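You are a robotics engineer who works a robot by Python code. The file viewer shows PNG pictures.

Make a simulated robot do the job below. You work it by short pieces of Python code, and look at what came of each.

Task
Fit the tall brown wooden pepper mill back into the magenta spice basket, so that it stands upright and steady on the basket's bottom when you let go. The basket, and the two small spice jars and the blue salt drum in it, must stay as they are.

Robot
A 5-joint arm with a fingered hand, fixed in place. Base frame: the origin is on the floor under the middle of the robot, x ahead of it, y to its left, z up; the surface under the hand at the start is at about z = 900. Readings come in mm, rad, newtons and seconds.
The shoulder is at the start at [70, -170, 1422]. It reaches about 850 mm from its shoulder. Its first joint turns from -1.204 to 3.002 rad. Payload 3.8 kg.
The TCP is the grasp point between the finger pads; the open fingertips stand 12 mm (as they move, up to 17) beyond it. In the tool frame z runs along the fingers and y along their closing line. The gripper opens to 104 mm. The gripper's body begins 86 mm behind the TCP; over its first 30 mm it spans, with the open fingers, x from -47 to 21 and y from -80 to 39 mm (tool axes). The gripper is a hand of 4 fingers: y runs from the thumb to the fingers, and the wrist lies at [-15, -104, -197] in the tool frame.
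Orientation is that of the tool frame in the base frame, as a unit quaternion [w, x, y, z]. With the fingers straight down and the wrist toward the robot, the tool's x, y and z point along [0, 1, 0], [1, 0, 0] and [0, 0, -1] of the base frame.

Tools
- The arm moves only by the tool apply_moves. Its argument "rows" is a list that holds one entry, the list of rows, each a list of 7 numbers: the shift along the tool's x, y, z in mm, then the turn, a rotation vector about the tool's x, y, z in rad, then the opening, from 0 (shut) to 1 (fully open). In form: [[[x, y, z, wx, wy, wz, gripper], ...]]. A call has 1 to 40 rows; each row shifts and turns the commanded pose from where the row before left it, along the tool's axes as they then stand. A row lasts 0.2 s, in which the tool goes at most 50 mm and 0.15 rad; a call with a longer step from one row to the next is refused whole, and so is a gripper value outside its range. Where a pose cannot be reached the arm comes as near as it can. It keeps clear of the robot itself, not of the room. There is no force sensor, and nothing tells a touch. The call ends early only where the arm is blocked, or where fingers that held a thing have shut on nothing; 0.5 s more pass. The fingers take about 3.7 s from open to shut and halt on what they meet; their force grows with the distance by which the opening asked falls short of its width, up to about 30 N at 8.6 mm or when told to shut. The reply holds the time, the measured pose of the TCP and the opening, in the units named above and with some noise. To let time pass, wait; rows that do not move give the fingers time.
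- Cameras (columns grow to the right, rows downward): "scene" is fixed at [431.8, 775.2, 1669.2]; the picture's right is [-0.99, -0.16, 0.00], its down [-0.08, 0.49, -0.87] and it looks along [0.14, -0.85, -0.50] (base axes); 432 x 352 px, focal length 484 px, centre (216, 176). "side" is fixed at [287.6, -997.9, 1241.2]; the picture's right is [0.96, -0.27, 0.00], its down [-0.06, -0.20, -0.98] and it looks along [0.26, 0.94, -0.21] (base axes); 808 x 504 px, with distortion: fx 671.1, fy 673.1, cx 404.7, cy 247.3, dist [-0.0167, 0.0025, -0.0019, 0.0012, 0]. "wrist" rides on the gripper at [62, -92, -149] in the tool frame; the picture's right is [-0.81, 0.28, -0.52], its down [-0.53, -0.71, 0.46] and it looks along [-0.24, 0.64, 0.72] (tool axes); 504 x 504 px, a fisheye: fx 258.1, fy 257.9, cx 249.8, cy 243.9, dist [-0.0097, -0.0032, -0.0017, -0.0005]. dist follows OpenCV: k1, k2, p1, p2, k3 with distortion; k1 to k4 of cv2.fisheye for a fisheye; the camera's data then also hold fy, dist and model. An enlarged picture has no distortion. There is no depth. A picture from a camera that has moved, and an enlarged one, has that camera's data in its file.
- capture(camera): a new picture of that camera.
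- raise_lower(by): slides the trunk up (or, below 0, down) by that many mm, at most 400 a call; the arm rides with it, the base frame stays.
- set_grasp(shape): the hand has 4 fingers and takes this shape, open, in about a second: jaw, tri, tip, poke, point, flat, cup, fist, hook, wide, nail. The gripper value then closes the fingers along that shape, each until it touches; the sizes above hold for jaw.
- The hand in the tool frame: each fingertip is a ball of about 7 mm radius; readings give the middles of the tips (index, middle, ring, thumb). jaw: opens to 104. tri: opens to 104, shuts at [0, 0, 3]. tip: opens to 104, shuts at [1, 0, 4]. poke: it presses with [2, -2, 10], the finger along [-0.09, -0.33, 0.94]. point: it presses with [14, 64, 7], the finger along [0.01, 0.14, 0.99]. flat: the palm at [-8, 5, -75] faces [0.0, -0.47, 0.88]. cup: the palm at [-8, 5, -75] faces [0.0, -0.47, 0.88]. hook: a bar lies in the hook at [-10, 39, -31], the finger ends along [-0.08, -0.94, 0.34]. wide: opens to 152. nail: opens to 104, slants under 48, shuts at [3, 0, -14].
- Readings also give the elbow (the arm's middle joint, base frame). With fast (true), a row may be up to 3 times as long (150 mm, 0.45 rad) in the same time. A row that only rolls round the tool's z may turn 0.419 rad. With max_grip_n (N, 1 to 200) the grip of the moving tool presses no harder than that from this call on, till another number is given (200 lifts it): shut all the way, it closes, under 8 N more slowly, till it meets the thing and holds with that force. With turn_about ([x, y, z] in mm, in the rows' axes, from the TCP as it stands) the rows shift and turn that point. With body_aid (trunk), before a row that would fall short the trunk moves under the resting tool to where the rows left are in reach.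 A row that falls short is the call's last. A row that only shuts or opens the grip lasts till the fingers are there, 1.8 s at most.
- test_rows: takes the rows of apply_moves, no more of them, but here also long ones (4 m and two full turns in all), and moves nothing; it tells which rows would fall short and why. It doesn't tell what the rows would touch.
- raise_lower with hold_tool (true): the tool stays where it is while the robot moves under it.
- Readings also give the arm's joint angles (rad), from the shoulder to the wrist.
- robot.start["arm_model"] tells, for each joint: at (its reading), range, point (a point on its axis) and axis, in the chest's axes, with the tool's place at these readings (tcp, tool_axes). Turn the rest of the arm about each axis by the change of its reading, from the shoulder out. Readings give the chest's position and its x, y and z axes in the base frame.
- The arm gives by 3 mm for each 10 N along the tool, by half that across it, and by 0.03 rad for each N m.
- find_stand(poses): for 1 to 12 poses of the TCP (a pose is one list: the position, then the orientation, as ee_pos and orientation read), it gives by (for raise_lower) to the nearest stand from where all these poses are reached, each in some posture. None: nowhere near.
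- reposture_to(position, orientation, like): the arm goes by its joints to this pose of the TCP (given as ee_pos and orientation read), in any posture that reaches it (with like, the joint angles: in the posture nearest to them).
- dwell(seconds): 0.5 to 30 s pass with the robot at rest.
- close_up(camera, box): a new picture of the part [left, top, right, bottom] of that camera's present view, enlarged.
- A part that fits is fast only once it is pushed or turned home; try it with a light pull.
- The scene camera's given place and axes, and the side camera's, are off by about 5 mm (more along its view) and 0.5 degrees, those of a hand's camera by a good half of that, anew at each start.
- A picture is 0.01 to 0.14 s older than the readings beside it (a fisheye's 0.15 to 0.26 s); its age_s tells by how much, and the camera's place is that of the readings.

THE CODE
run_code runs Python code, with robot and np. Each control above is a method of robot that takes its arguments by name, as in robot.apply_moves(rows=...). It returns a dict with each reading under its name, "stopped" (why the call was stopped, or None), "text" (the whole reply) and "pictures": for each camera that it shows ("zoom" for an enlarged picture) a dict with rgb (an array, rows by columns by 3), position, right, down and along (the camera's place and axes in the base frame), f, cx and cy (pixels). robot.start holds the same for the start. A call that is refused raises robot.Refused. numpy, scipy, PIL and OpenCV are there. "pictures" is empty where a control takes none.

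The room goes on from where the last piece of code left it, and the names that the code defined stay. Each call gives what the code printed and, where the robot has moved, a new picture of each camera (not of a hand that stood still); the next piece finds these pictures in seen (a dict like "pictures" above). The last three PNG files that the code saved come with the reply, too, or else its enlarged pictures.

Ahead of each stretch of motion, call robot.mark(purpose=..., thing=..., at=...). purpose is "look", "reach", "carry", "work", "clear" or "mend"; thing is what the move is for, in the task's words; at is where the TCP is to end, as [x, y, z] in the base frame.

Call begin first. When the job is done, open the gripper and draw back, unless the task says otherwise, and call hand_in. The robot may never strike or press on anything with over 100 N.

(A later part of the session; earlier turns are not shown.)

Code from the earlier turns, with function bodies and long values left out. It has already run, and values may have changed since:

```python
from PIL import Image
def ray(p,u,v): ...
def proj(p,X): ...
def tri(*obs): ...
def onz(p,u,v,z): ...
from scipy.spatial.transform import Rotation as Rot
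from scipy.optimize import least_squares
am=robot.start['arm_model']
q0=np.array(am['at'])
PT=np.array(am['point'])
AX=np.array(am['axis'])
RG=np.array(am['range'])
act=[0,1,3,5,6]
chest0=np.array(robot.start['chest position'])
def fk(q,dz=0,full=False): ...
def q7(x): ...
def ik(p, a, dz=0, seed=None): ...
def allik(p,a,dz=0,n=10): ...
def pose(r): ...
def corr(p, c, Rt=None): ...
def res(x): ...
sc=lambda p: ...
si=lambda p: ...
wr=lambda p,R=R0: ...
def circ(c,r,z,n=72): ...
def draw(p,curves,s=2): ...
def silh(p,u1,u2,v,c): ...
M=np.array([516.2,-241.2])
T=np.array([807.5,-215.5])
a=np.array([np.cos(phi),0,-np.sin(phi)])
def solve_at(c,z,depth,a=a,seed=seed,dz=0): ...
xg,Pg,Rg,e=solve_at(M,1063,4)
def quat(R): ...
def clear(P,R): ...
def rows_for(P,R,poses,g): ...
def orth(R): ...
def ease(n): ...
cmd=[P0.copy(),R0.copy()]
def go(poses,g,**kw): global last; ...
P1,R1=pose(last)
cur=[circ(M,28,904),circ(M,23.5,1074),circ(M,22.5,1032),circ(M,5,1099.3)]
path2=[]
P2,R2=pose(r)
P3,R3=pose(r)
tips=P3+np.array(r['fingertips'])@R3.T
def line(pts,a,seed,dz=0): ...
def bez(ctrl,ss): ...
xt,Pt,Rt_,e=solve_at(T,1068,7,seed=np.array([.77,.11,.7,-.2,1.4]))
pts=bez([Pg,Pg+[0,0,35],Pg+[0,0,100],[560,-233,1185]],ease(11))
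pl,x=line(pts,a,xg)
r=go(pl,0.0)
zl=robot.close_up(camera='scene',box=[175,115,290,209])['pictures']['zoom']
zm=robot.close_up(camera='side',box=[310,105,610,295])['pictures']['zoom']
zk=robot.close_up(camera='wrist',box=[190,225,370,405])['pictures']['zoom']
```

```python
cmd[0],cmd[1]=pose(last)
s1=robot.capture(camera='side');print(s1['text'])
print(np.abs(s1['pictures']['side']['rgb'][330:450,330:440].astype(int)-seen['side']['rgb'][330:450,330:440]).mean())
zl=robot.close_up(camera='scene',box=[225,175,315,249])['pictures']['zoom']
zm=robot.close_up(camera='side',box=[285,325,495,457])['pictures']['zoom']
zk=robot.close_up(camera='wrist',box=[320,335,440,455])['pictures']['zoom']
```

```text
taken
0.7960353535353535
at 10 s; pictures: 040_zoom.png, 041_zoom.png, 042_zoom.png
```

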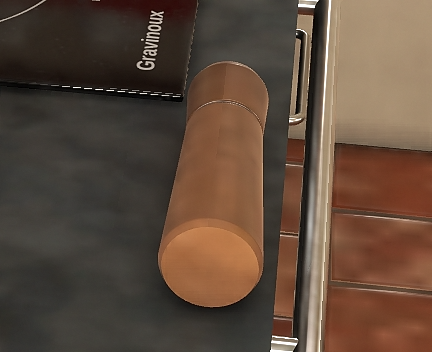

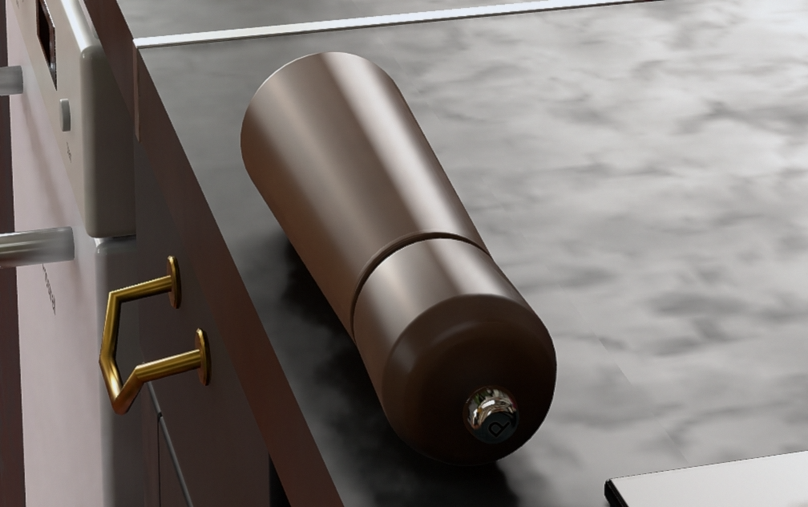

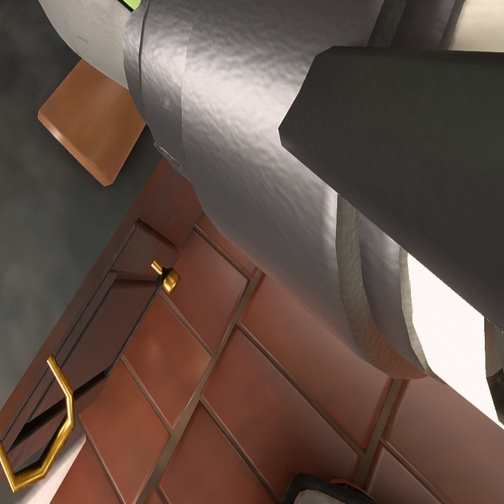

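```python
Bc=onz(sc(zl),209,267,928);Kn=onz(si(zm),498,429,922.7)
print(Bc,Kn,np.linalg.norm(Kn-Bc))
print('edge',onz(sc(zl),273,330,900),onz(sc(zl),294,50,900),onz(si(zm),137,48,900),onz(si(zm),343,505,900))
print('hob corner',onz(sc(zl),183,96,905),onz(si(zm),608,480,905))
ax=(Kn-Bc)/np.linalg.norm(Kn-Bc);print(ax*100)
def ring(B,ax,s,r,n=60):
    e1=np.cross(ax,[1,0,0.01]);e1/=np.linalg.norm(e1);e2=np.cross(ax,e1);t=np.linspace(0,2*np.pi,n)
    return B+ax*s+r*(np.outer(np.cos(t),e1)+np.outer(np.sin(t),e2))
def mill(B,ax): return [ring(B,ax,s,r) for s,r in((0,25.5),(4,28),(131,22.6),(174,23.5),(199.3,5))]
Image.fromarray(draw(si(zm),mill(Bc,ax))).save('a.png');Image.fromarray(draw(sc(zl),mill(Bc,ax))).save('b.png');Image.fromarray(draw(wr(zk,cmd[1]),mill(Bc,ax))).save('c.png')
for ph in (0,10,20,30):
    f=np.radians(ph);a2=np.array([-np.cos(f),0,-np.sin(f)])
    for dz in (60,0,-80,-160):
        G=Bc+ax*115
        def ff(x):
            P,R=fk(q7(x),dz);return np.r_[P-G,300*(R@a2-ax)]
        rr=least_squares(ff,[0.1,0.3,1.6,-1,0],bounds=(RG[act,0],RG[act,1]));P,R,pts=fk(q7(rr.x),dz,True)
        print(ph,dz,'lying',rr.x,round(np.linalg.norm(rr.fun),1),'y',R[:,1],'el',pts[3].round(),'wr',pts[5].round())
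        for nm,p in(('up',[500,-220,1025]),('over',[807,-215,1135]),('in',[807,-215,1020])):
            x,e=ik(np.array(p,float),a2,dz,np.array([.3,.2,1.3,-.3,-1.5]));P,R,pts=fk(q7(x),dz,True)
            print('       ',nm,x,round(e,1),'y',R[:,1],'el',pts[3].round(),'wr',pts[5].round(),'cam',(P+R@[62,-92,-149]).round())
```

```text
.61  0.79 -0.03] el [ 332. -174. 1264.] wr [ 550. -176. 1081.] cam [ 591. -195. 1001.]
0 0 lying [-0.36  0.55  1.61 -0.    0.57] 0.0 y [ 0.82 -0.    0.57] el [  -3. -348. 1141.] wr [ 258. -357. 1028.]
        up [-0.3   0.06  1.8   0.07 -1.51] 0.0 y [0.59 0.81 0.  ] el [  -2. -191. 1090.] wr [ 279. -189. 1040.] cam [ 325. -207.  963.]
        over [ 0.66  0.01  0.93 -0.02 -1.56] 0.0 y [0.61 0.79 0.  ] el [ 303. -175. 1174.] wr [ 587. -178. 1150.] cam [ 633. -197. 1073.]
        in [ 0.85  0.01  0.19  0.51 -1.56] 18.8 y [ 0.61  0.79 -0.01] el [ 344. -174. 1220.] wr [ 573. -177. 1050.] cam [ 617. -196.  972.]
0 -80 lying [-0.43  0.78  1.94 -0.34  0.8 ] 0.0 y [ 0.87 -0.    0.49] el [  -4. -410. 1112.] wr [ 268. -357. 1045.]
        up [-0.31  0.09  2.09 -0.2  -1.48] 0.0 y [0.58 0.82 0.  ] el [  -5. -201. 1012.] wr [ 279. -191. 1040.] cam [ 325. -209.  963.]
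        over [ 0.68  0.02  1.18 -0.29 -1.56] 0.0 y [0.61 0.79 0.  ] el [ 307. -175. 1097.] wr [ 587. -178. 1150.] cam [ 633. -197. 1073.]
        in [ 0.69  0.01  0.75  0.13 -1.56] 0.0 y [0.61 0.79 0.  ] el [ 309. -175. 1100.] wr [ 587. -178. 1035.] cam [ 633. -197.  958.]
0 -160 lying [ 1.14  0.33  0.2  -2.01 -0.35] 24.6 y [ 0.27  0.07 -0.96] el [ 375. -279. 1154.] wr [ 630. -370. 1066.]
        up [-0.25  0.13  2.33 -0.51 -1.44] 0.0 y [0.58 0.82 0.  ] el [  17. -214.  929.] wr [ 279. -192. 1040.] cam [ 325. -209.  963.]
        over [ 0.76  0.02  1.32 -0.51 -1.56] 0.0 y [0.61 0.79 0.  ] el [ 325. -176. 1037.] wr [ 587. -177. 1150.] cam [ 633. -197. 1073.]
        in [ 0.66  0.02  1.09 -0.18 -1.56] 0.0 y [0.61 0.79 0.  ] el [ 303. -175. 1014.] wr [ 587. -178. 1035.] cam [ 633. -197.  958.]
10 60 lying [-0.1   0.37  0.81  0.99  0.49] 23.6 y [ 0.52 -0.05  0.85] el [  67. -294. 1165.] wr [ 229. -373.  944.]
        up [-0.27  0.05  1.68  0.02 -1.41] 0.0 y [0.6 0.8 0. ] el [   9. -188. 1148.] wr [ 284. -188. 1074.] cam [ 319. -199.  990.]
        over [ 0.71  0.02  0.76 -0.03 -1.45] 0.0 y [0.62 0.79 0.  ] el [ 313. -175. 1244.] wr [ 592. -179. 1184.] cam [ 626. -190. 1100.]
        in [ 0.82  0.01  0.19  0.38 -1.45] 38.1 y [ 0.62  0.79 -0.02] el [ 340. -174. 1274.] wr [ 565. -178. 1099.] cam [ 596. -189. 1014.]
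10 0 lying [-0.26  0.48  1.2   0.7   0.6 ] 0.0 y [ 0.58 -0.01  0.81] el [  23. -328. 1125.] wr [ 240. -389.  950.]
        up [-0.3   0.07  1.92 -0.19 -1.4 ] 0.0 y [0.6 0.8 0. ] el [  -1. -193. 1090.] wr [ 284. -189. 1074.] cam [ 319. -199.  990.]
        over [ 0.68  0.02  1.02 -0.27 -1.45] 0.0 y [0.62 0.79 0.  ] el [ 307. -176. 1177.] wr [ 592. -179. 1184.] cam [ 626. -190. 1100.]
        in [ 0.89  0.01  0.19  0.35 -1.46] 4.2 y [ 0.62  0.79 -0.  ] el [ 353. -175. 1232.] wr [ 589. -179. 1072.] cam [ 623. -190.  988.]
10 -80 lying [-0.45  0.82  1.8  -0.01  0.93] 0.0 y [ 0.82 -0.    0.58] el [  -5. -417. 1121.] wr [ 261. -391. 1020.]
        up [-0.28  0.1   2.18 -0.47 -1.37] 0.0 y [0.6 0.8 0. ] el [   7. -202. 1009.] wr [ 284. -189. 1074.] cam [ 319. -200.  990.]
        over [ 0.72  0.02  1.22 -0.51 -1.45] 0.0 y [0.62 0.79 0.  ] el [ 317. -176. 1108.] wr [ 592. -179. 1184.] cam [ 626. -190. 1100.]
        in [ 0.69  0.02  0.88 -0.14 -1.45] 0.0 y [0.62 0.79 0.  ] el [ 308. -176. 1099.] wr [ 592. -179. 1069.] cam [ 626. -190.  985.]
10 -160 lying [ 1.21  0.35  0.03 -2.   -0.24] 6.8 y [ 0.19  0.02 -0.98] el [ 380. -286. 1178.] wr [ 623. -383. 1066.]
        up [-0.17  0.11  2.4  -0.8  -1.35] 0.0 y [0.6 0.8 0. ] el [  42. -209.  925.] wr [ 284. -187. 1074.] cam [ 319. -198.  990.]
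        over [ 0.82  0.02  1.33 -0.72 -1.45] 0.0 y [0.62 0.78 0.  ] el [ 339. -176. 1053.] wr [ 592. -178. 1184.] cam [ 626. -190. 1100.]
        in [ 0.7   0.02  1.15 -0.41 -1.45] 0.0 y [0.62 0.79 0.  ] el [ 311. -176. 1021.] wr [ 592. -179. 1069.] cam [ 626. -190.  985.]
20 60 lying [-0.15  0.4   0.88  1.01  0.62] 59.5 y [ 0.51 -0.11  0.85] el [  52. -304. 1170.] wr [ 219. -384.  954.]
        up [-0.26  0.06  1.79 -0.24 -1.29] 0.0 y [0.63 0.78 0.  ] el [  12. -190. 1148.] wr [ 294. -188. 1106.] cam [ 317. -191. 1018.]
        over [ 0.73  0.02  0.83 -0.27 -1.34] 0.0 y [0.64 0.77 0.  ] el [ 318. -176. 1249.] wr [ 602. -180. 1216.] cam [ 624. -183. 1128.]
        in [ 0.87  0.02  0.19  0.22 -1.34] 27.7 y [ 0.64  0.77 -0.01] el [ 348. -175. 1285.] wr [ 581. -180. 1120.] cam [ 602. -182. 1031.]
20 0 lying [-0.2   0.47  1.02  1.01  0.67] 30.9 y [ 0.45 -0.06  0.89] el [  40. -325. 1121.] wr [ 232. -404.  925.]
        up [-0.27  0.07  2.01 -0.45 -1.28] 0.0 y [0.63 0.78 0.  ] el [  10. -195. 1088.] wr [ 294. -189. 1106.] cam [ 317. -191. 1018.]
        over [ 0.73  0.02  1.05 -0.48 -1.34] 0.0 y [0.64 0.77 0.  ] el [ 318. -177. 1189.] wr [ 602. -180. 1216.] cam [ 624. -183. 1128.]
        in [ 0.83  0.02  0.44  0.03 -1.34] 0.0 y [0.64 0.77 0.  ] el [ 340. -176. 1214.] wr [ 602. -180. 1101.] cam [ 624. -183. 1013.]
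20 -80 lying [ 1.11  0.34  0.03 -1.87 -0.13] 66.8 y [ 0.19 -0.1  -0.98] el [ 371. -282. 1227.] wr [ 602. -376. 1089.]
        up [-0.21  0.09  2.25 -0.74 -1.26] 0.0 y [0.63 0.78 0.  ] el [  28. -202. 1006.] wr [ 294. -187. 1106.] cam [ 317. -190. 1018.]
        over [ 0.79  0.02  1.22 -0.71 -1.34] 0.0 y [0.64 0.77 0.  ] el [ 332. -177. 1124.] wr [ 602. -180. 1216.] cam [ 624. -182. 1128.]
        in [ 0.72  0.02  0.93 -0.36 -1.34] 0.0 y [0.64 0.77 0.  ] el [ 317. -177. 1107.] wr [ 602. -180. 1101.] cam [ 624. -183. 1013.]
20 -160 lying [ 1.21  0.37  0.03 -2.01 -0.15] 44.8 y [ 0.17 -0.07 -0.98] el [ 377. -293. 1179.] wr [ 618. -396. 1067.]
        up [-0.07  0.1   2.44 -1.08 -1.25] 0.0 y [0.64 0.77 0.  ] el [  77. -204.  924.] wr [ 295. -184. 1106.] cam [ 317. -187. 1018.]
        over [ 0.9   0.02  1.3  -0.9  -1.34] 0.0 y [0.64 0.77 0.  ] el [ 354. -177. 1075.] wr [ 602. -180. 1216.] cam [ 624. -182. 1128.]
        in [ 0.75  0.02  1.15 -0.61 -1.34] 0.0 y [0.64 0.77 0.  ] el [ 324. -177. 1036.] wr [ 602. -180. 1101.] cam [ 624. -183. 1013.]
30 60 lying [-0.21  0.45  0.95  1.01  0.76] 93.9 y [ 0.52 -0.17  0.84] el [  36. -317. 1177.] wr [ 211. -399.  967.]
        up [-0.22  0.07  1.87 -0.48 -1.17] 0.0 y [0.67 0.75 0.  ] el [  24. -193. 1146.] wr [ 309. -189. 1137.] cam [ 319. -182. 1046.]
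        over [ 0.79  0.02  0.83 -0.45 -1.22] 0.0 y [0.67 0.74 0.  ] el [ 331. -178. 1264.] wr [ 616. -182. 1247.] cam [ 627. -175. 1156.]
        in [ 0.91  0.02  0.19  0.05 -1.22] 23.0 y [ 0.67  0.74 -0.  ] el [ 357. -176. 1298.] wr [ 597. -182. 1144.] cam [ 607. -175. 1054.]
30 0 lying [-0.26  0.53  1.11  0.98  0.83] 63.8 y [ 0.49 -0.11  0.86] el [  24. -343. 1133.] wr [ 223. -421.  944.]
        up [-0.21  0.08  2.07 -0.7  -1.15] 0.0 y [0.67 0.74 0.  ] el [  28. -197. 1086.] wr [ 309. -188. 1137.] cam [ 320. -181. 1046.]
        over [ 0.8   0.02  1.02 -0.66 -1.22] 0.0 y [0.67 0.74 0.  ] el [ 334. -178. 1207.] wr [ 616. -182. 1247.] cam [ 627. -175. 1156.]
        in [ 0.85  0.02  0.5  -0.19 -1.22] 0.0 y [0.67 0.74 0.  ] el [ 346. -177. 1222.] wr [ 616. -182. 1132.] cam [ 627. -176. 1041.]
30 -80 lying [ 1.11  0.36  0.03 -1.95 -0.02] 101.3 y [ 0.09 -0.18 -0.98] el [ 368. -288. 1226.] wr [ 597. -388. 1089.]
        up [-0.13  0.09  2.29 -1.   -1.14] 0.0 y [0.68 0.74 0.  ] el [  57. -201. 1004.] wr [ 309. -186. 1137.] cam [ 320. -179. 1046.]
        over [ 0.87  0.02  1.16 -0.87 -1.22] 0.0 y [0.68 0.74 0.  ] el [ 349. -178. 1147.] wr [ 616. -182. 1247.] cam [ 627. -175. 1156.]
        in [ 0.78  0.02  0.92 -0.54 -1.22] 0.0 y [0.67 0.74 0.  ] el [ 331. -178. 1123.] wr [ 616. -182. 1132.] cam [ 627. -175. 1041.]
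30 -160 lying [ 1.21  0.39  0.03 -2.01 -0.05] 83.0 y [ 0.14 -0.15 -0.98] el [ 375. -300. 1180.] wr [ 614. -408. 1069.]
        up [ 0.05  0.09  2.45 -1.35 -1.14] 0.0 y [0.69 0.72 0.  ] el [ 118. -201.  927.] wr [ 310. -183. 1137.] cam [ 321. -176. 1046.]
        over [ 0.99  0.02  1.22 -1.05 -1.22] 0.0 y [0.68 0.74 0.  ] el [ 371. -178. 1102.] wr [ 616. -182. 1247.] cam [ 627. -175. 1156.]
        in [ 0.83  0.02  1.11 -0.78 -1.22] 0.0 y [0.67 0.74 0.  ] el [ 341. -178. 1056.] wr [ 616. -182. 1132.] cam [ 627. -175. 1041.]
at 10 s; pictures: a.png, b.png, c.png
```

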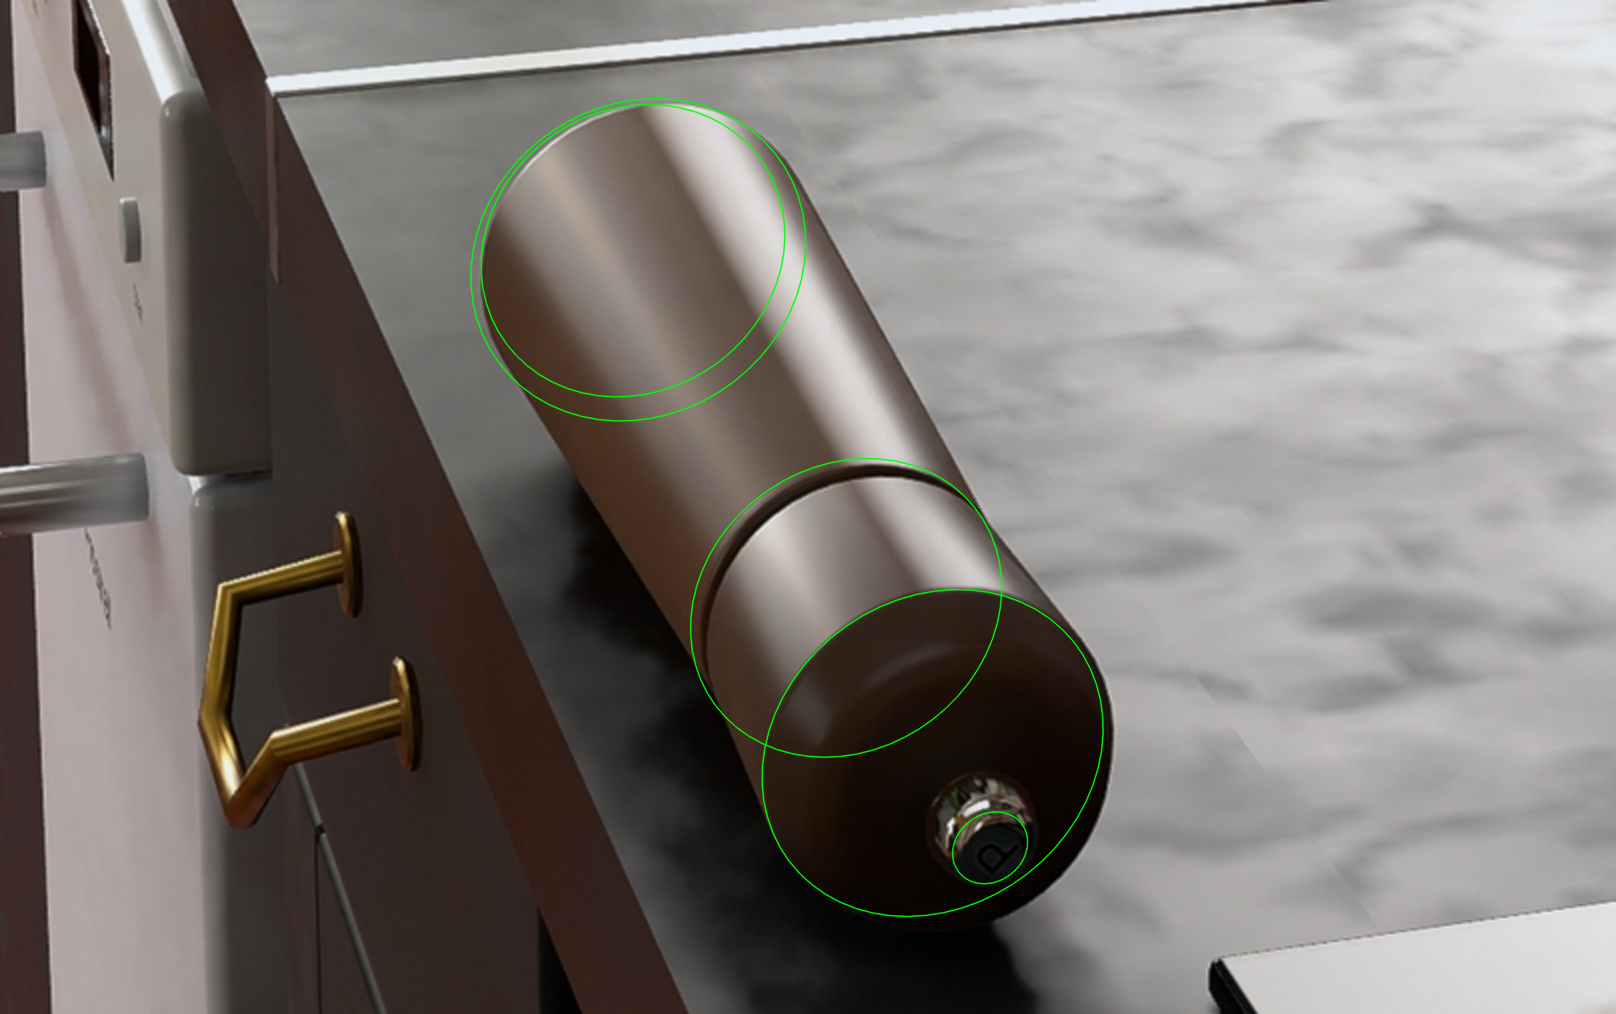

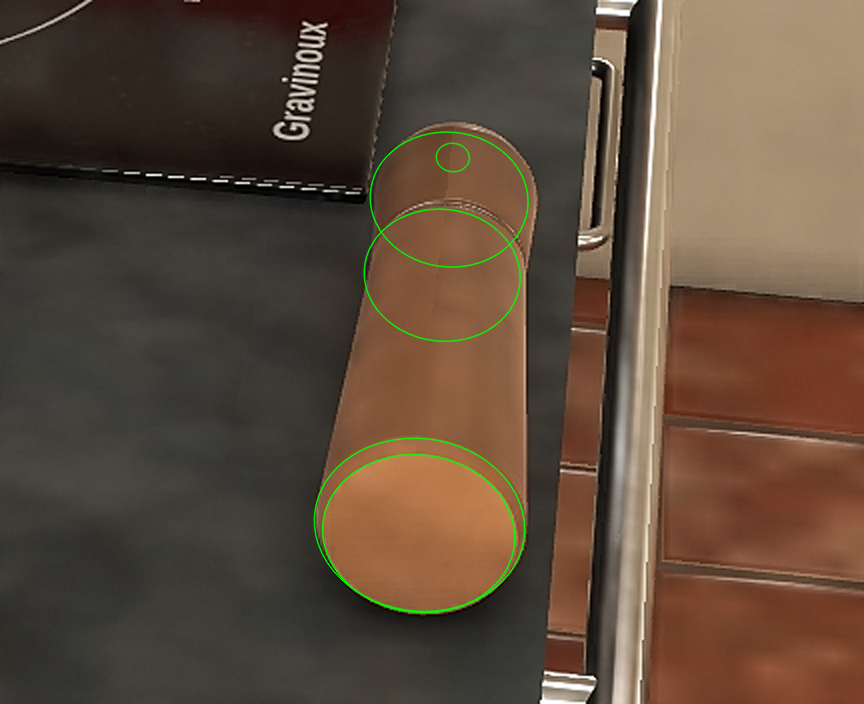

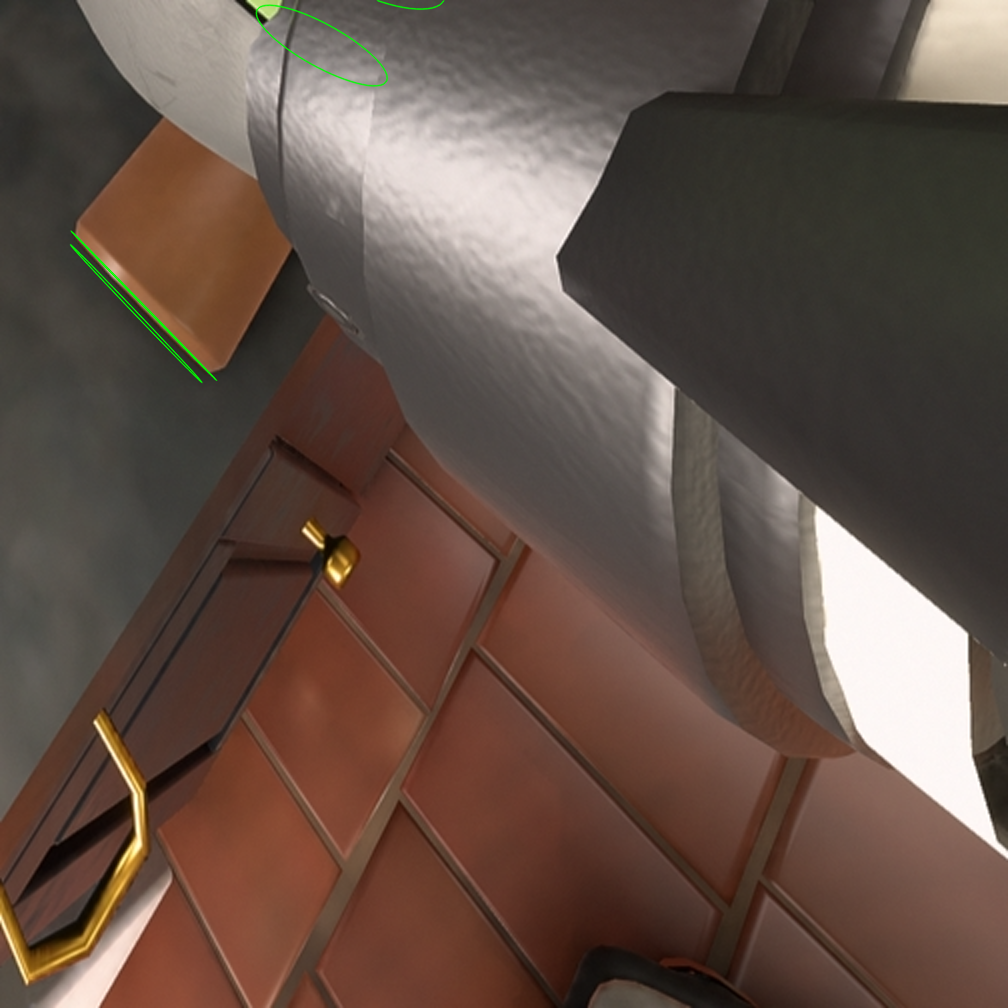

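```python
print(Bc,Kn,np.linalg.norm(Kn-Bc),ax*100)
print('edge',onz(sc(zl),273,330,900),onz(si(zm),343,505,900),'hob',onz(sc(zl),183,96,905))
G=Bc+ax*135
for sg in(-1,1):
  for ph in (-20,-10,0,10,20):
    f=np.radians(ph);a2=np.array([sg*np.cos(f),0,-np.sin(f)])
    for roll in (-15,0,15,25):
        ex=np.cross([0,0,1],ax);ex/=np.linalg.norm(ex);ez=np.cross(ax,ex)
        yv=-sg*(ex*np.cos(np.radians(roll))+ez*np.sin(np.radians(roll)))
        def ff(x):
            P,R=fk(q7(x[:5]),x[5]*300);return np.r_[P-G,300*(R@a2-ax),300*(R[:,1]-yv)]
        sols=[]
        for s in([0.1,0.3,1.6,-1,0,-.3],[-.5,1.5,2.2,-.5,1.5,-.6],[-.9,2.4,2,-.3,2.5,-1],[.8,.3,1,-1.8,2.8*sg,-.3],[.8,.3,1,-1.8,-2.8*sg,-.3]):
            rr=least_squares(ff,s,bounds=(np.r_[RG[act,0],-2.5],np.r_[RG[act,1],0.2]),max_nfev=40)
            if np.linalg.norm(rr.fun)<3 and not any(np.abs(rr.x-o).max()<.05 for o in sols):
                sols.append(rr.x);P,R,pts=fk(q7(rr.x[:5]),rr.x[5]*300,True)
                print(sg,ph,roll,rr.x[:5],'dz',round(rr.x[5]*300),'el',pts[3].round(),'wr',pts[5].round())
```

```text
[ 454.3 -221.5  928. ] [ 457.  -423.4  922.7] 201.98759862922276 [  1.34 -99.96  -2.62]
edge [ 417.8 -209.1  900. ] [ 419.4 -410.3  900. ] hob [ 482.7 -424.6  905. ]
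-1 -20 15 [-0.27  0.61  2.03 -0.9   0.36] dz -72 el [  26. -366. 1076.] wr [ 305. -309. 1083.]
-1 -20 15 [-0.79  2.1   2.35 -1.07  1.91] dz -219 el [ 212. -464. 1303.] wr [ 305. -309. 1083.]
-1 -20 25 [-0.34  1.12  2.38 -1.09  0.9 ] dz -223 el [  49. -475. 1049.] wr [ 280. -309. 1054.]
-1 -20 25 [-0.48  1.63  2.46 -1.14  1.44] dz -269 el [ 106. -509. 1159.] wr [ 280. -309. 1054.]
-1 -10 0 [-1.01  2.28  2.07 -0.65  2.19] dz -132 el [ 274. -427. 1383.] wr [ 351. -343. 1122.]
-1 -10 15 [-0.69  1.83  2.27 -0.82  1.74] dz -202 el [ 148. -498. 1269.] wr [ 304. -343. 1088.]
-1 -10 25 [-0.26  0.45  1.47 -0.16  0.35] dz 60 el [  22. -319. 1180.] wr [ 279. -344. 1060.]
-1 0 -15 [-1.15  2.4   1.78 -0.17  2.4 ] dz -88 el [ 312. -399. 1410.] wr [ 406. -378. 1141.]
-1 0 0 [-0.91  2.11  2.02 -0.42  2.12] dz -144 el [ 226. -461. 1363.] wr [ 352. -378. 1121.]
-1 0 15 [-0.66  1.66  2.15 -0.56  1.67] dz -176 el [ 112. -508. 1252.] wr [ 304. -378. 1087.]
-1 0 25 [-0.5   1.11  2.07 -0.47  1.13] dz -134 el [  24. -474. 1143.] wr [ 278. -377. 1059.]
-1 10 -15 [-1.04  2.27  1.76  0.03  2.39] dz -122 el [ 274. -430. 1387.] wr [ 406. -412. 1135.]
-1 10 0 [-0.84  1.98  1.94 -0.19  2.1 ] dz -152 el [ 192. -481. 1340.] wr [ 352. -412. 1115.]
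-1 10 15 [-0.65  1.57  2.03 -0.29  1.69] dz -161 el [  94. -510. 1244.] wr [ 306. -412. 1081.]
-1 10 25 [-0.54  1.2   1.96 -0.22  1.32] dz -133 el [  32. -486. 1169.] wr [ 281. -411. 1053.]
-1 20 -15 [-0.94  2.16  1.71  0.23  2.41] dz -152 el [ 241. -452. 1357.] wr [ 403. -444. 1123.]
-1 20 0 [-0.79  1.89  1.86  0.04  2.13] dz -164 el [ 167. -492. 1313.] wr [ 353. -444. 1102.]
-1 20 15 [-0.64  1.53  1.91 -0.03  1.76] dz -161 el [  86. -509. 1233.] wr [ 310. -444. 1069.]
-1 20 25 [-0.56  1.25  1.86  0.03  1.47] dz -142 el [  40. -493. 1175.] wr [ 286. -443. 1041.]
1 0 0 [ 0.94  0.28  0.03 -1.63  2.83] dz 42 el [ 352. -265. 1297.] wr [ 562. -344. 1122.]
at 10 s; pictures: none, as the robot has not moved
```

```python
robot.mark(purpose='mend',thing='pepper mill',at=[456.,-368.,928.])
r=robot.set_grasp(shape='tri');print(r['text']);last=r
zn=robot.close_up(camera='scene',box=[228,125,318,199])['pictures']['zoom']
zo=robot.close_up(camera='side',box=[310,175,470,275])['pictures']['zoom']
zq=robot.close_up(camera='wrist',box=[220,170,340,290])['pictures']['zoom']
```

```text
time_s: 11.4
ee_pos: [519.5, -238.2, 1095.7]
orientation: [-0.179, 0.786, 0.264, 0.531]
opening: 98.5
shape: tri
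fingertips: [[9.3, 55.4, 4.8], [-9.3, 56.5, 4.7], [-24.7, -6.8, -52.4], [0.9, -55.4, 3.8]]
joint angles: [-0.237, 0.454, 0.0, 2.079, 0.0, -0.579, 1.796]
elbow: [25.6, -319.7, 1120.4]
trunk travel left (down, up): [-875.0, 65.0]
chest position: [-0.3, 0.0, 1422.4]
chest axes: [[1.0, 0.0, 0.0], [0.0, 1.0, 0.0002], [0.0, -0.0002, 1.0]]
at 11 s; pictures: scene, wrist, side, 044_zoom.png, 045_zoom.png, 046_zoom.png
```

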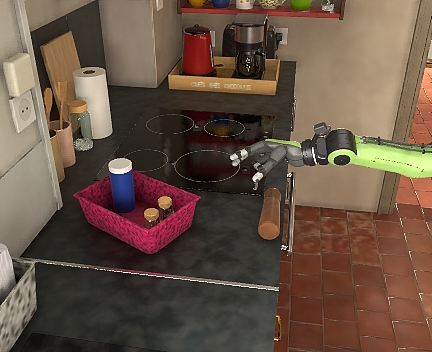

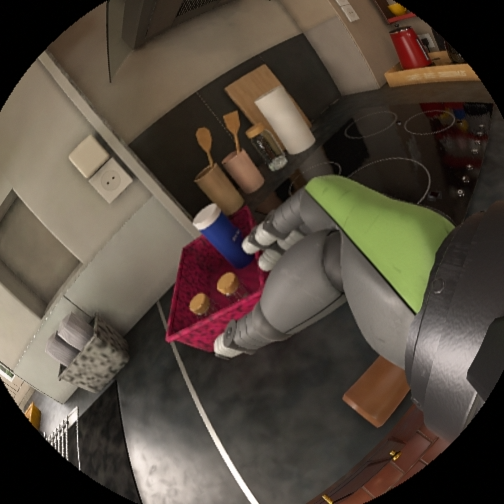

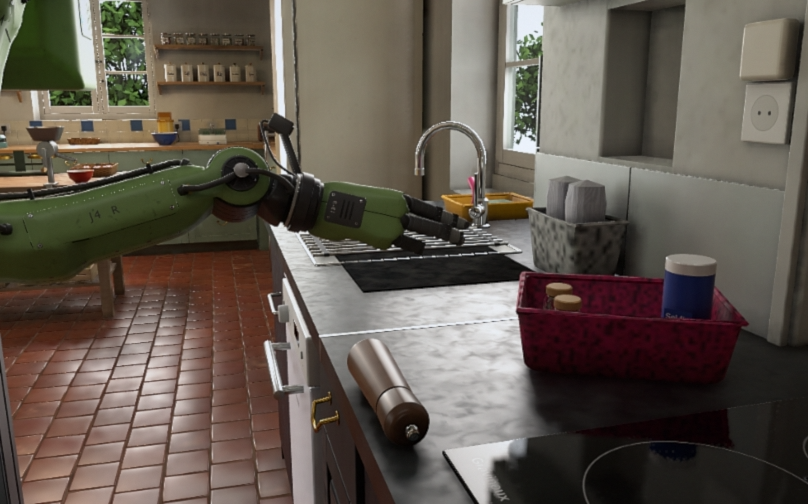

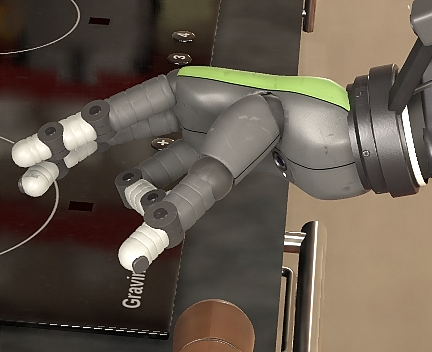

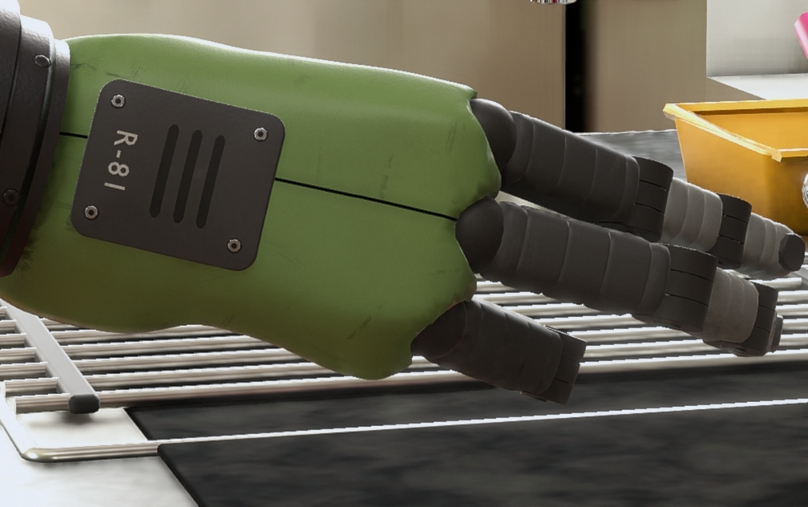

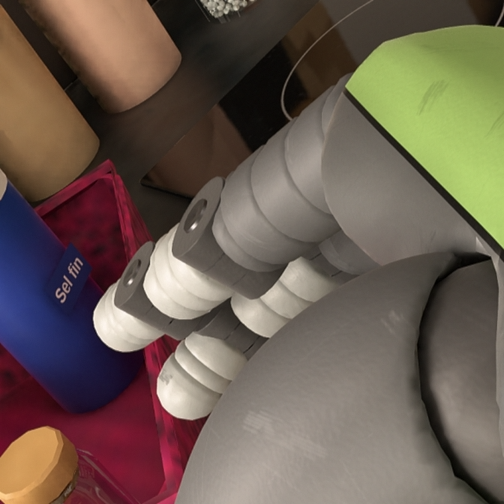

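```python
P5,R5=pose(last)
X,e=tri((sc(zn),129,179),(si(zo),556,338));print(X,e,R5.T@(X-P5))
o,d=ray(sc(zn),129,179);ot=R5.T@(o-P5);dt=R5.T@d
for xx in(-18,-21,-24): print(ot+dt*(xx-ot[0])/dt[0])
tips=P5+np.array(last['fingertips'])@R5.T
print(proj(sc(zn),tips),proj(si(zo),tips),proj(wr(zq,R5),tips))
zl=robot.close_up(camera='scene',box=[234,182,306,241])['pictures']['zoom']
zm=robot.close_up(camera='side',box=[295,332,485,451])['pictures']['zoom']
zk=robot.close_up(camera='wrist',box=[335,348,419,432])['pictures']['zoom']
```

```text
[ 502.8 -286.6 1086.5] [0.2, 0.2] [-24.38  28.49 -36.06]
[-18.    20.71 -33.38]
[-21.    24.24 -34.67]
[-24.    27.77 -35.96]
[[ 20.22 151.4 ]
 [ 30.13 176.49]
 [190.48 191.5 ]
 [139.37 257.78]] [[779.45 249.39]
 [765.48 328.23]
 [389.36 304.54]
 [392.4  232.29]] [[133.8  285.6 ]
 [203.71 327.63]
 [421.92 528.07]
 [-19.54 844.35]]
at 11 s; pictures: 048_zoom.png, 049_zoom.png, 050_zoom.png
```

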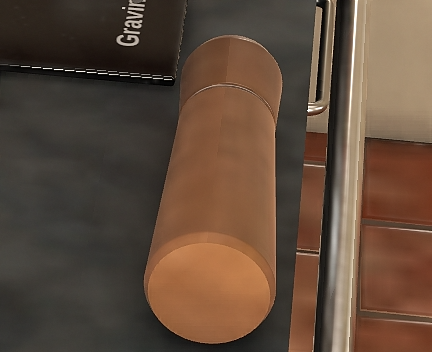

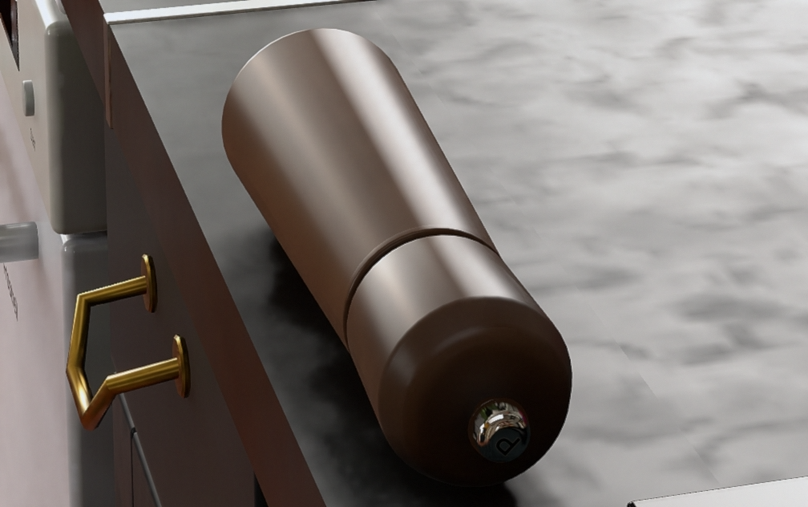

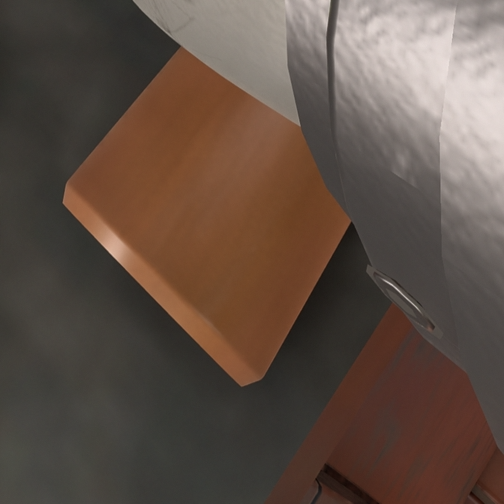

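```python
print(tri((sc(zl),209,292),(wr(zk,R5),153.5,294.5)))
def fr(x):
    B=x[:3];ax=np.array([x[3],-1,x[4]]);ax/=np.linalg.norm(ax);r=[]
    for p,u,v,s in((sc(zl),209,292,0),(wr(zk,R5),153.5,294.5,0),(si(zm),507,443,199.3),(si(zm),474,390,174),(sc(zl),231,79,174),(si(zm),309,116,4)):
        o,d=ray(p,u,v);r+=list(np.cross(B+ax*s-o,d))
    return np.r_[r,(B[2]-928)*1,(x[4]+0.026)*400]
rr=least_squares(fr,[454,-222,928,0,-.026]);print(rr.x[:3],rr.x[3:]*100,rr.fun)
Bc=rr.x[:3];ax=np.array([rr.x[3],-1,rr.x[4]]);ax/=np.linalg.norm(ax)
ph=np.radians(10);a2=np.array([-np.cos(ph),0,-np.sin(ph)]);h2=np.array([-np.sin(ph),0,np.cos(ph)])
cT=np.array([0,0,4.2]) # grip centre in tool frame
SG=149
def ik2(G,axw,dz,seed,a=None,c=None):
    a=a2 if a is None else a;c=cT if c is None else c
    def ff(x):
        P,R=fk(q7(x),dz);return np.r_[P+R@c-G,300*(R@a-axw)]
    rr=least_squares(ff,np.clip(seed,RG[act,0]+1e-3,RG[act,1]-1e-3),bounds=(RG[act,0],RG[act,1]));return rr.x,np.linalg.norm(rr.fun)
for dz in(-110,-120,-130,-140,-150):
    for up in (0,20,40,60,90):
        x,e=ik2(Bc+ax*SG+[0,0,up],ax,dz,[-.95,2.2,1.9,-.1,2.3]);P,R=fk(q7(x),dz)
        print(dz,up,x,round(e,1),'roll',np.degrees(np.arcsin(R[2,1])).round(1))
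```

```text
(array([ 452.7, -226. ,  924.9]), [1.1, 1.1])
[ 452.51 -224.62  928.21] [ 1.78 -2.46] [ 1.52 -0.68  0.96 -1.25  1.76 -0.28  0.38 -0.35 -0.43  0.62 -0.26 -0.16 -0.22  0.46 -0.74  0.75 -0.37 -0.52  0.21  0.54]
-110 0 [-1.08  2.28  1.67  0.12  2.39] 0.0 roll -17.3
-110 20 [-0.94  2.09  1.82 -0.05  2.2 ] 0.0 roll -6.7
-110 40 [-0.72  1.7   1.95 -0.21  1.82] 1.4 roll 9.8
-110 60 [-0.69  1.7   1.97 -0.22  1.82] 14.1 roll 11.6
-110 90 [-0.64  1.7   1.99 -0.25  1.81] 32.1 roll 14.5
-120 0 [-1.01  2.19  1.75  0.03  2.3 ] 0.0 roll -12.1
-120 20 [-0.86  1.96  1.88 -0.13  2.07] 0.0 roll -0.5
-120 40 [-0.71  1.7   1.96 -0.22  1.82] 7.8 roll 10.7
-120 60 [-0.68  1.7   1.97 -0.23  1.81] 20.2 roll 12.5
-120 90 [-0.62  1.7   2.   -0.27  1.81] 37.9 roll 15.5
-130 0 [-0.94  2.09  1.82 -0.05  2.2 ] 0.0 roll -6.7
-130 20 [-0.72  1.7   1.95 -0.21  1.82] 1.4 roll 9.8
-130 40 [-0.69  1.7   1.97 -0.22  1.82] 14.1 roll 11.6
-130 60 [-0.66  1.7   1.98 -0.24  1.81] 26.2 roll 13.5
-130 90 [-0.61  1.69  2.01 -0.28  1.81] 43.5 roll 16.6
-140 0 [-0.86  1.96  1.88 -0.13  2.07] 0.0 roll -0.5
-140 20 [-0.71  1.7   1.96 -0.22  1.82] 7.8 roll 10.7
-140 40 [-0.68  1.7   1.97 -0.23  1.81] 20.2 roll 12.5
-140 60 [-0.64  1.7   1.99 -0.25  1.81] 32.1 roll 14.5
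-140 90 [-0.59  1.69  2.02 -0.29  1.81] 48.9 roll 17.7
-150 0 [-0.72  1.7   1.95 -0.21  1.82] 1.4 roll 9.8
-150 20 [-0.69  1.7   1.97 -0.22  1.82] 14.1 roll 11.6
-150 40 [-0.66  1.7   1.98 -0.24  1.81] 26.2 roll 13.5
-150 60 [-0.62  1.7   2.   -0.27  1.81] 37.9 roll 15.5
-150 90 [-0.57  1.69  2.03 -0.31  1.8 ] 54.2 roll 18.9
at 11 s; pictures: none, as the robot has not moved
```

```python
DZ=-135
xG,e=ik2(Bc+ax*SG,ax,DZ,[-.95,2.2,1.9,-.1,2.3]);print(xG,e)
xU,e=ik2(np.array([540,-232,900+SG]),np.array([0,0,1.]),DZ,[-.1,.1,2.2,-.6,-1.35]);print(xU,e)
def fkb(X,dz):
    n=len(X);R=np.tile(np.eye(3),(n,1,1));t=np.zeros((n,3))
    for k,i in enumerate(act):
        Ri=Rot.from_rotvec(np.outer(X[:,k]-q0[i],AX[i]/np.linalg.norm(AX[i]))).as_matrix()
        t=t+np.einsum('nij,nj->ni',R,PT[i]-Ri@PT[i]);R=R@Ri
    return R@np.array(am['tcp'])+t+chest0+[0,0,dz],R@np.array(am['tool_axes']).T
def millstate(X,dz,a,c,sg):
    P,R=fkb(X,dz);A=R@a;B=P+R@c-A*sg
    sn=A[:,2];cs=np.sqrt(np.maximum(1-sn**2,1e-6))
    low=B[:,2]-np.maximum(25.5*cs,28*cs-4*sn)
    return P,R,A,B,low
def plan_up(xG,xU,N,dz,a,c,sg,zt=900):
    def f(v):
        X=np.vstack([xG,v.reshape(-1,5),xU]);P,R,A,B,low=millstate(X,dz,a,c,sg)
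        return np.r_[3*(low[1:-1]-zt),30*np.diff(X,axis=0).ravel(),100*np.diff(X,2,axis=0).ravel(),0.7*np.diff(B[:,:2],axis=0).ravel(),60*np.diff(A,axis=0).ravel(),3*np.minimum(np.diff(B[:,0])-1,0)]
    X=np.linspace(xG,xU,N+1)
    rr=least_squares(f,X[1:-1].ravel(),max_nfev=60)
    return np.vstack([xG,rr.x.reshape(-1,5),xU])
XU=plan_up(xG,xU,24,DZ,a2,cT,SG)
def show(XU,dz,a,c,sg):
    P,R,A,B,low=millstate(XU,dz,a,c,sg)
    for i in range(len(XU)):
        pts=fk(q7(XU[i]),dz,True)[2]
        print(XU[i],'th',np.degrees(np.arcsin(min(A[i,2],1))).round(),'A',A[i],'B',B[i].round(),round(low[i],1),'y',R[i][:,1],'cam',(P[i]+R[i]@[62,-92,-149]).round(),'el',pts[3].round(),'wr',pts[5].round(), round(Rot.from_matrix(R[i].T@R[max(i-1,0)]).magnitude(),3))
show(XU,DZ,a2,cT,SG)
```

```text
[-0.9   2.03  1.85 -0.09  2.15] 9.147971112209506e-06
[-0.06  0.13  2.29 -0.8  -1.33] 9.147971247180967e-06
[-0.9   2.03  1.85 -0.09  2.15] th -1.0 A [ 0.02 -1.   -0.02] B [ 453. -225.  928.] 900.1 y [ 1.    0.02 -0.07] cam [ 374. -345. 1093.] el [ 207. -474. 1359.] wr [ 365. -430. 1126.] 0.0
[-0.84  1.95  1.9  -0.18  2.02] th 1.0 A [ 0.03 -1.    0.02] B [ 453. -228.  928.] 900.1 y [1.   0.03 0.02] cam [ 361. -342. 1090.] el [ 184. -485. 1349.] wr [ 350. -425. 1126.] 0.102
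[-0.79  1.87  1.96 -0.27  1.89] th 4.0 A [ 0.04 -1.    0.07] B [ 455. -230.  928.] 900.0 y [0.99 0.05 0.1 ] cam [ 351. -337. 1087.] el [ 161. -495. 1336.] wr [ 338. -419. 1126.] 0.097
[-0.73  1.78  2.   -0.35  1.76] th 7.0 A [ 0.04 -0.99  0.13] B [ 457. -232.  927.] 900.0 y [0.98 0.06 0.18] cam [ 342. -332. 1084.] el [ 139. -502. 1320.] wr [ 327. -412. 1126.] 0.093
[-0.68  1.69  2.05 -0.42  1.63] th 11.0 A [ 0.05 -0.98  0.19] B [ 460. -233.  927.] 900.0 y [0.97 0.09 0.24] cam [ 335. -327. 1080.] el [ 120. -507. 1302.] wr [ 319. -405. 1125.] 0.089
[-0.62  1.61  2.08 -0.47  1.49] th 14.0 A [ 0.05 -0.97  0.24] B [ 463. -234.  926.] 900.0 y [0.95 0.12 0.29] cam [ 331. -321. 1077.] el [ 102. -509. 1281.] wr [ 312. -397. 1125.] 0.087
[-0.57  1.53  2.11 -0.52  1.34] th 18.0 A [ 0.05 -0.95  0.3 ] B [ 466. -234.  925.] 900.0 y [0.93 0.16 0.34] cam [ 327. -315. 1073.] el [  88. -509. 1260.] wr [ 307. -388. 1125.] 0.085
[-0.52  1.45  2.14 -0.57  1.2 ] th 21.0 A [ 0.06 -0.93  0.37] B [ 470. -234.  925.] 900.0 y [0.9  0.2  0.37] cam [ 325. -309. 1070.] el [  76. -507. 1237.] wr [ 304. -379. 1125.] 0.084
[-0.47  1.37  2.17 -0.6   1.05] th 25.0 A [ 0.06 -0.9   0.43] B [ 474. -234.  924.] 900.0 y [0.88 0.25 0.4 ] cam [ 324. -303. 1066.] el [  66. -503. 1215.] wr [ 302. -370. 1125.] 0.083
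[-0.42  1.3   2.19 -0.63  0.91] th 29.0 A [ 0.06 -0.87  0.49] B [ 479. -234.  922.] 900.0 y [0.86 0.3  0.42] cam [ 324. -298. 1063.] el [  60. -497. 1192.] wr [ 301. -361. 1125.] 0.083
[-0.38  1.22  2.22 -0.66  0.76] th 33.0 A [ 0.06 -0.83  0.55] B [ 483. -234.  921.] 900.0 y [0.83 0.35 0.43] cam [ 324. -292. 1060.] el [  55. -489. 1170.] wr [ 300. -351. 1125.] 0.082
[-0.34  1.15  2.24 -0.68  0.62] th 37.0 A [ 0.06 -0.79  0.61] B [ 487. -234.  920.] 900.0 y [0.81 0.4  0.44] cam [ 325. -286. 1057.] el [  52. -480. 1148.] wr [ 300. -341. 1125.] 0.082
[-0.31  1.08  2.26 -0.71  0.47] th 42.0 A [ 0.06 -0.75  0.66] B [ 491. -233.  919.] 900.0 y [0.78 0.45 0.43] cam [ 326. -280. 1054.] el [  50. -469. 1126.] wr [ 300. -331. 1125.] 0.081
[-0.27  1.    2.27 -0.72  0.32] th 46.0 A [ 0.05 -0.7   0.72] B [ 496. -233.  918.] 900.0 y [0.76 0.49 0.42] cam [ 327. -274. 1050.] el [  50. -457. 1105.] wr [ 300. -321. 1124.] 0.079
[-0.24  0.93  2.29 -0.74  0.18] th 50.0 A [ 0.05 -0.64  0.76] B [ 500. -233.  916.] 900.0 y [0.74 0.54 0.41] cam [ 328. -268. 1047.] el [  50. -442. 1084.] wr [ 300. -310. 1123.] 0.078
[-0.22  0.85  2.3  -0.75  0.03] th 54.0 A [ 0.04 -0.59  0.81] B [ 504. -233.  915.] 900.0 y [0.72 0.58 0.39] cam [ 330. -262. 1043.] el [  51. -426. 1063.] wr [ 300. -300. 1122.] 0.076
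[-0.19  0.78  2.32 -0.76 -0.12] th 58.0 A [ 0.03 -0.53  0.85] B [ 508. -233.  914.] 900.0 y [0.7  0.62 0.36] cam [ 331. -256. 1040.] el [  53. -408. 1044.] wr [ 301. -289. 1120.] 0.075
[-0.17  0.7   2.32 -0.77 -0.27] th 62.0 A [ 0.02 -0.47  0.88] B [ 512. -233.  912.] 900.0 y [0.68 0.65 0.33] cam [ 333. -250. 1036.] el [  55. -388. 1026.] wr [ 301. -277. 1118.] 0.073
[-0.15  0.62  2.33 -0.78 -0.42] th 66.0 A [ 0.01 -0.41  0.91] B [ 516. -233.  910.] 900.0 y [0.67 0.68 0.3 ] cam [ 336. -244. 1033.] el [  58. -366. 1009.] wr [ 303. -266. 1115.] 0.071
[-0.13  0.53  2.33 -0.79 -0.57] th 70.0 A [ 0.   -0.34  0.94] B [ 520. -233.  909.] 900.0 y [0.66 0.71 0.26] cam [ 338. -238. 1029.] el [  61. -343.  994.] wr [ 304. -254. 1113.] 0.07
[-0.12  0.45  2.33 -0.79 -0.72] th 74.0 A [-0.   -0.28  0.96] B [ 524. -233.  907.] 900.0 y [0.65 0.73 0.22] cam [ 341. -231. 1026.] el [  64. -318.  981.] wr [ 306. -242. 1110.] 0.07
[-0.1   0.37  2.33 -0.79 -0.87] th 78.0 A [-0.01 -0.21  0.98] B [ 528. -233.  905.] 900.0 y [0.64 0.75 0.17] cam [ 344. -225. 1023.] el [  68. -293.  970.] wr [ 309. -230. 1107.] 0.07
[-0.09  0.29  2.32 -0.8  -1.03] th 82.0 A [-0.01 -0.15  0.99] B [ 532. -233.  904.] 900.0 y [0.63 0.76 0.12] cam [ 348. -218. 1020.] el [  71. -267.  961.] wr [ 313. -218. 1105.] 0.071
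[-0.07  0.21  2.31 -0.8  -1.18] th 86.0 A [-0.01 -0.07  1.  ] B [ 536. -232.  902.] 900.0 y [0.63 0.78 0.06] cam [ 352. -211. 1017.] el [  75. -241.  954.] wr [ 317. -206. 1102.] 0.072
[-0.06  0.13  2.29 -0.8  -1.33] th 90.0 A [0. 0. 1.] B [ 540. -232.  900.] 900.0 y [0.62 0.79 0.  ] cam [ 356. -205. 1015.] el [  79. -216.  950.] wr [ 321. -194. 1099.] 0.075
at 11 s; pictures: none, as the robot has not moved
```

```python
xc=np.array(last['joint angles'])[act]
Pf,Rf=fk(q7(xc));print(Pf-P5,np.degrees(Rot.from_matrix(Rf@R5.T).as_rotvec()))
cmd[0],cmd[1]=(P5+pose({'ee_pos':[519.6,-238.4,1095.8],'orientation':last['orientation']})[0])/2,R5
def jposes(X,dz):
    P,R=fkb(np.array(X),dz);return [(p,orth(r)) for p,r in zip(P,R)]
pa=jposes([xc*(1-s)+xG*s for s in ease(20)],0)
print(np.array([p[0] for p in pa]).round())
t=robot.test_rows(rows=[rows_for(cmd[0],cmd[1],pa,0.8)]);print(t['text'])
if 'every row is in reach' in t['text']:
    robot.mark(purpose='mend',thing='pepper mill',at=[float(v) for v in fk(q7(xG),DZ)[0]])
    r=go(pa,np.linspace(1,0.76,20))
    if r['stopped'] is None:
        last=robot.raise_lower(by=-90);print(last['text']);cmd[0]=cmd[0]+[0,0,-90]
```

```text
[-0.19 -0.86  0.58] [-0.08 -0.15  0.05]
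[[ 516. -247. 1092.]
 [ 511. -257. 1087.]
 [ 505. -269. 1082.]
 [ 498. -283. 1076.]
 [ 490. -299. 1071.]
 [ 483. -314. 1067.]
 [ 475. -329. 1064.]
 [ 469. -344. 1062.]
 [ 463. -357. 1062.]
 [ 458. -368. 1062.]
 [ 455. -377. 1063.]
 [ 453. -383. 1064.]
 [ 452. -387. 1066.]
 [ 452. -389. 1066.]
 [ 452. -388. 1067.]
 [ 453. -387. 1067.]
 [ 454. -384. 1066.]
 [ 454. -380. 1065.]
 [ 455. -377. 1064.]
 [ 455. -374. 1064.]]
every row is in reach
fingertips at the last pose, as now bent (base frame): [[509.0, -364.0, 1058.0], [511.0, -381.0, 1054.0], [452.0, -410.0, 1111.0], [400.0, -375.0, 1065.0]]
time_s: 16.6
ee_pos: [455.2, -373.1, 1062.6]
orientation: [-0.093, 0.7, 0.707, 0.047]
opening: 78.0
shape: tri
fingertips: [[8.8, 45.7, 4.3], [-8.0, 47.7, 4.4], [-24.4, -6.8, -55.6], [-0.5, -48.1, 3.6]]
joint angles: [-0.899, 2.033, 0.0, 1.854, 0.0, -0.096, 2.149]
elbow: [203.5, -470.4, 1494.3]
joints allow a turn about the tool's z of: [0.0, 0.0]
trunk travel left (down, up): [-875.0, 65.0]
chest position: [-0.4, -0.2, 1422.6]
chest axes: [[1.0, 0.0, 0.0], [0.0, 1.0, 0.0004], [0.0, -0.0004, 1.0]]
err [-0.24  1.28 -1.05] [-0.02 -0.14 -0.18]
time_s: 18.2
ee_pos: [454.6, -372.7, 973.7]
orientation: [-0.093, 0.7, 0.707, 0.047]
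opening: 78.0
shape: tri
fingertips: [[8.8, 45.7, 4.3], [-8.0, 47.7, 4.4], [-24.4, -6.8, -55.6], [-0.5, -48.1, 3.6]]
joint angles: [-0.897, 2.033, 0.0, 1.854, 0.0, -0.094, 2.149]
elbow: [207.4, -470.9, 1402.7]
trunk travel left (down, up): [-785.0, 155.0]
chest position: [-0.1, 0.3, 1332.6]
chest axes: [[1.0, 0.0, 0.0001], [0.0, 1.0, -0.0001], [-0.0001, 0.0001, 1.0]]
at 18 s; pictures: scene, wrist, side
```

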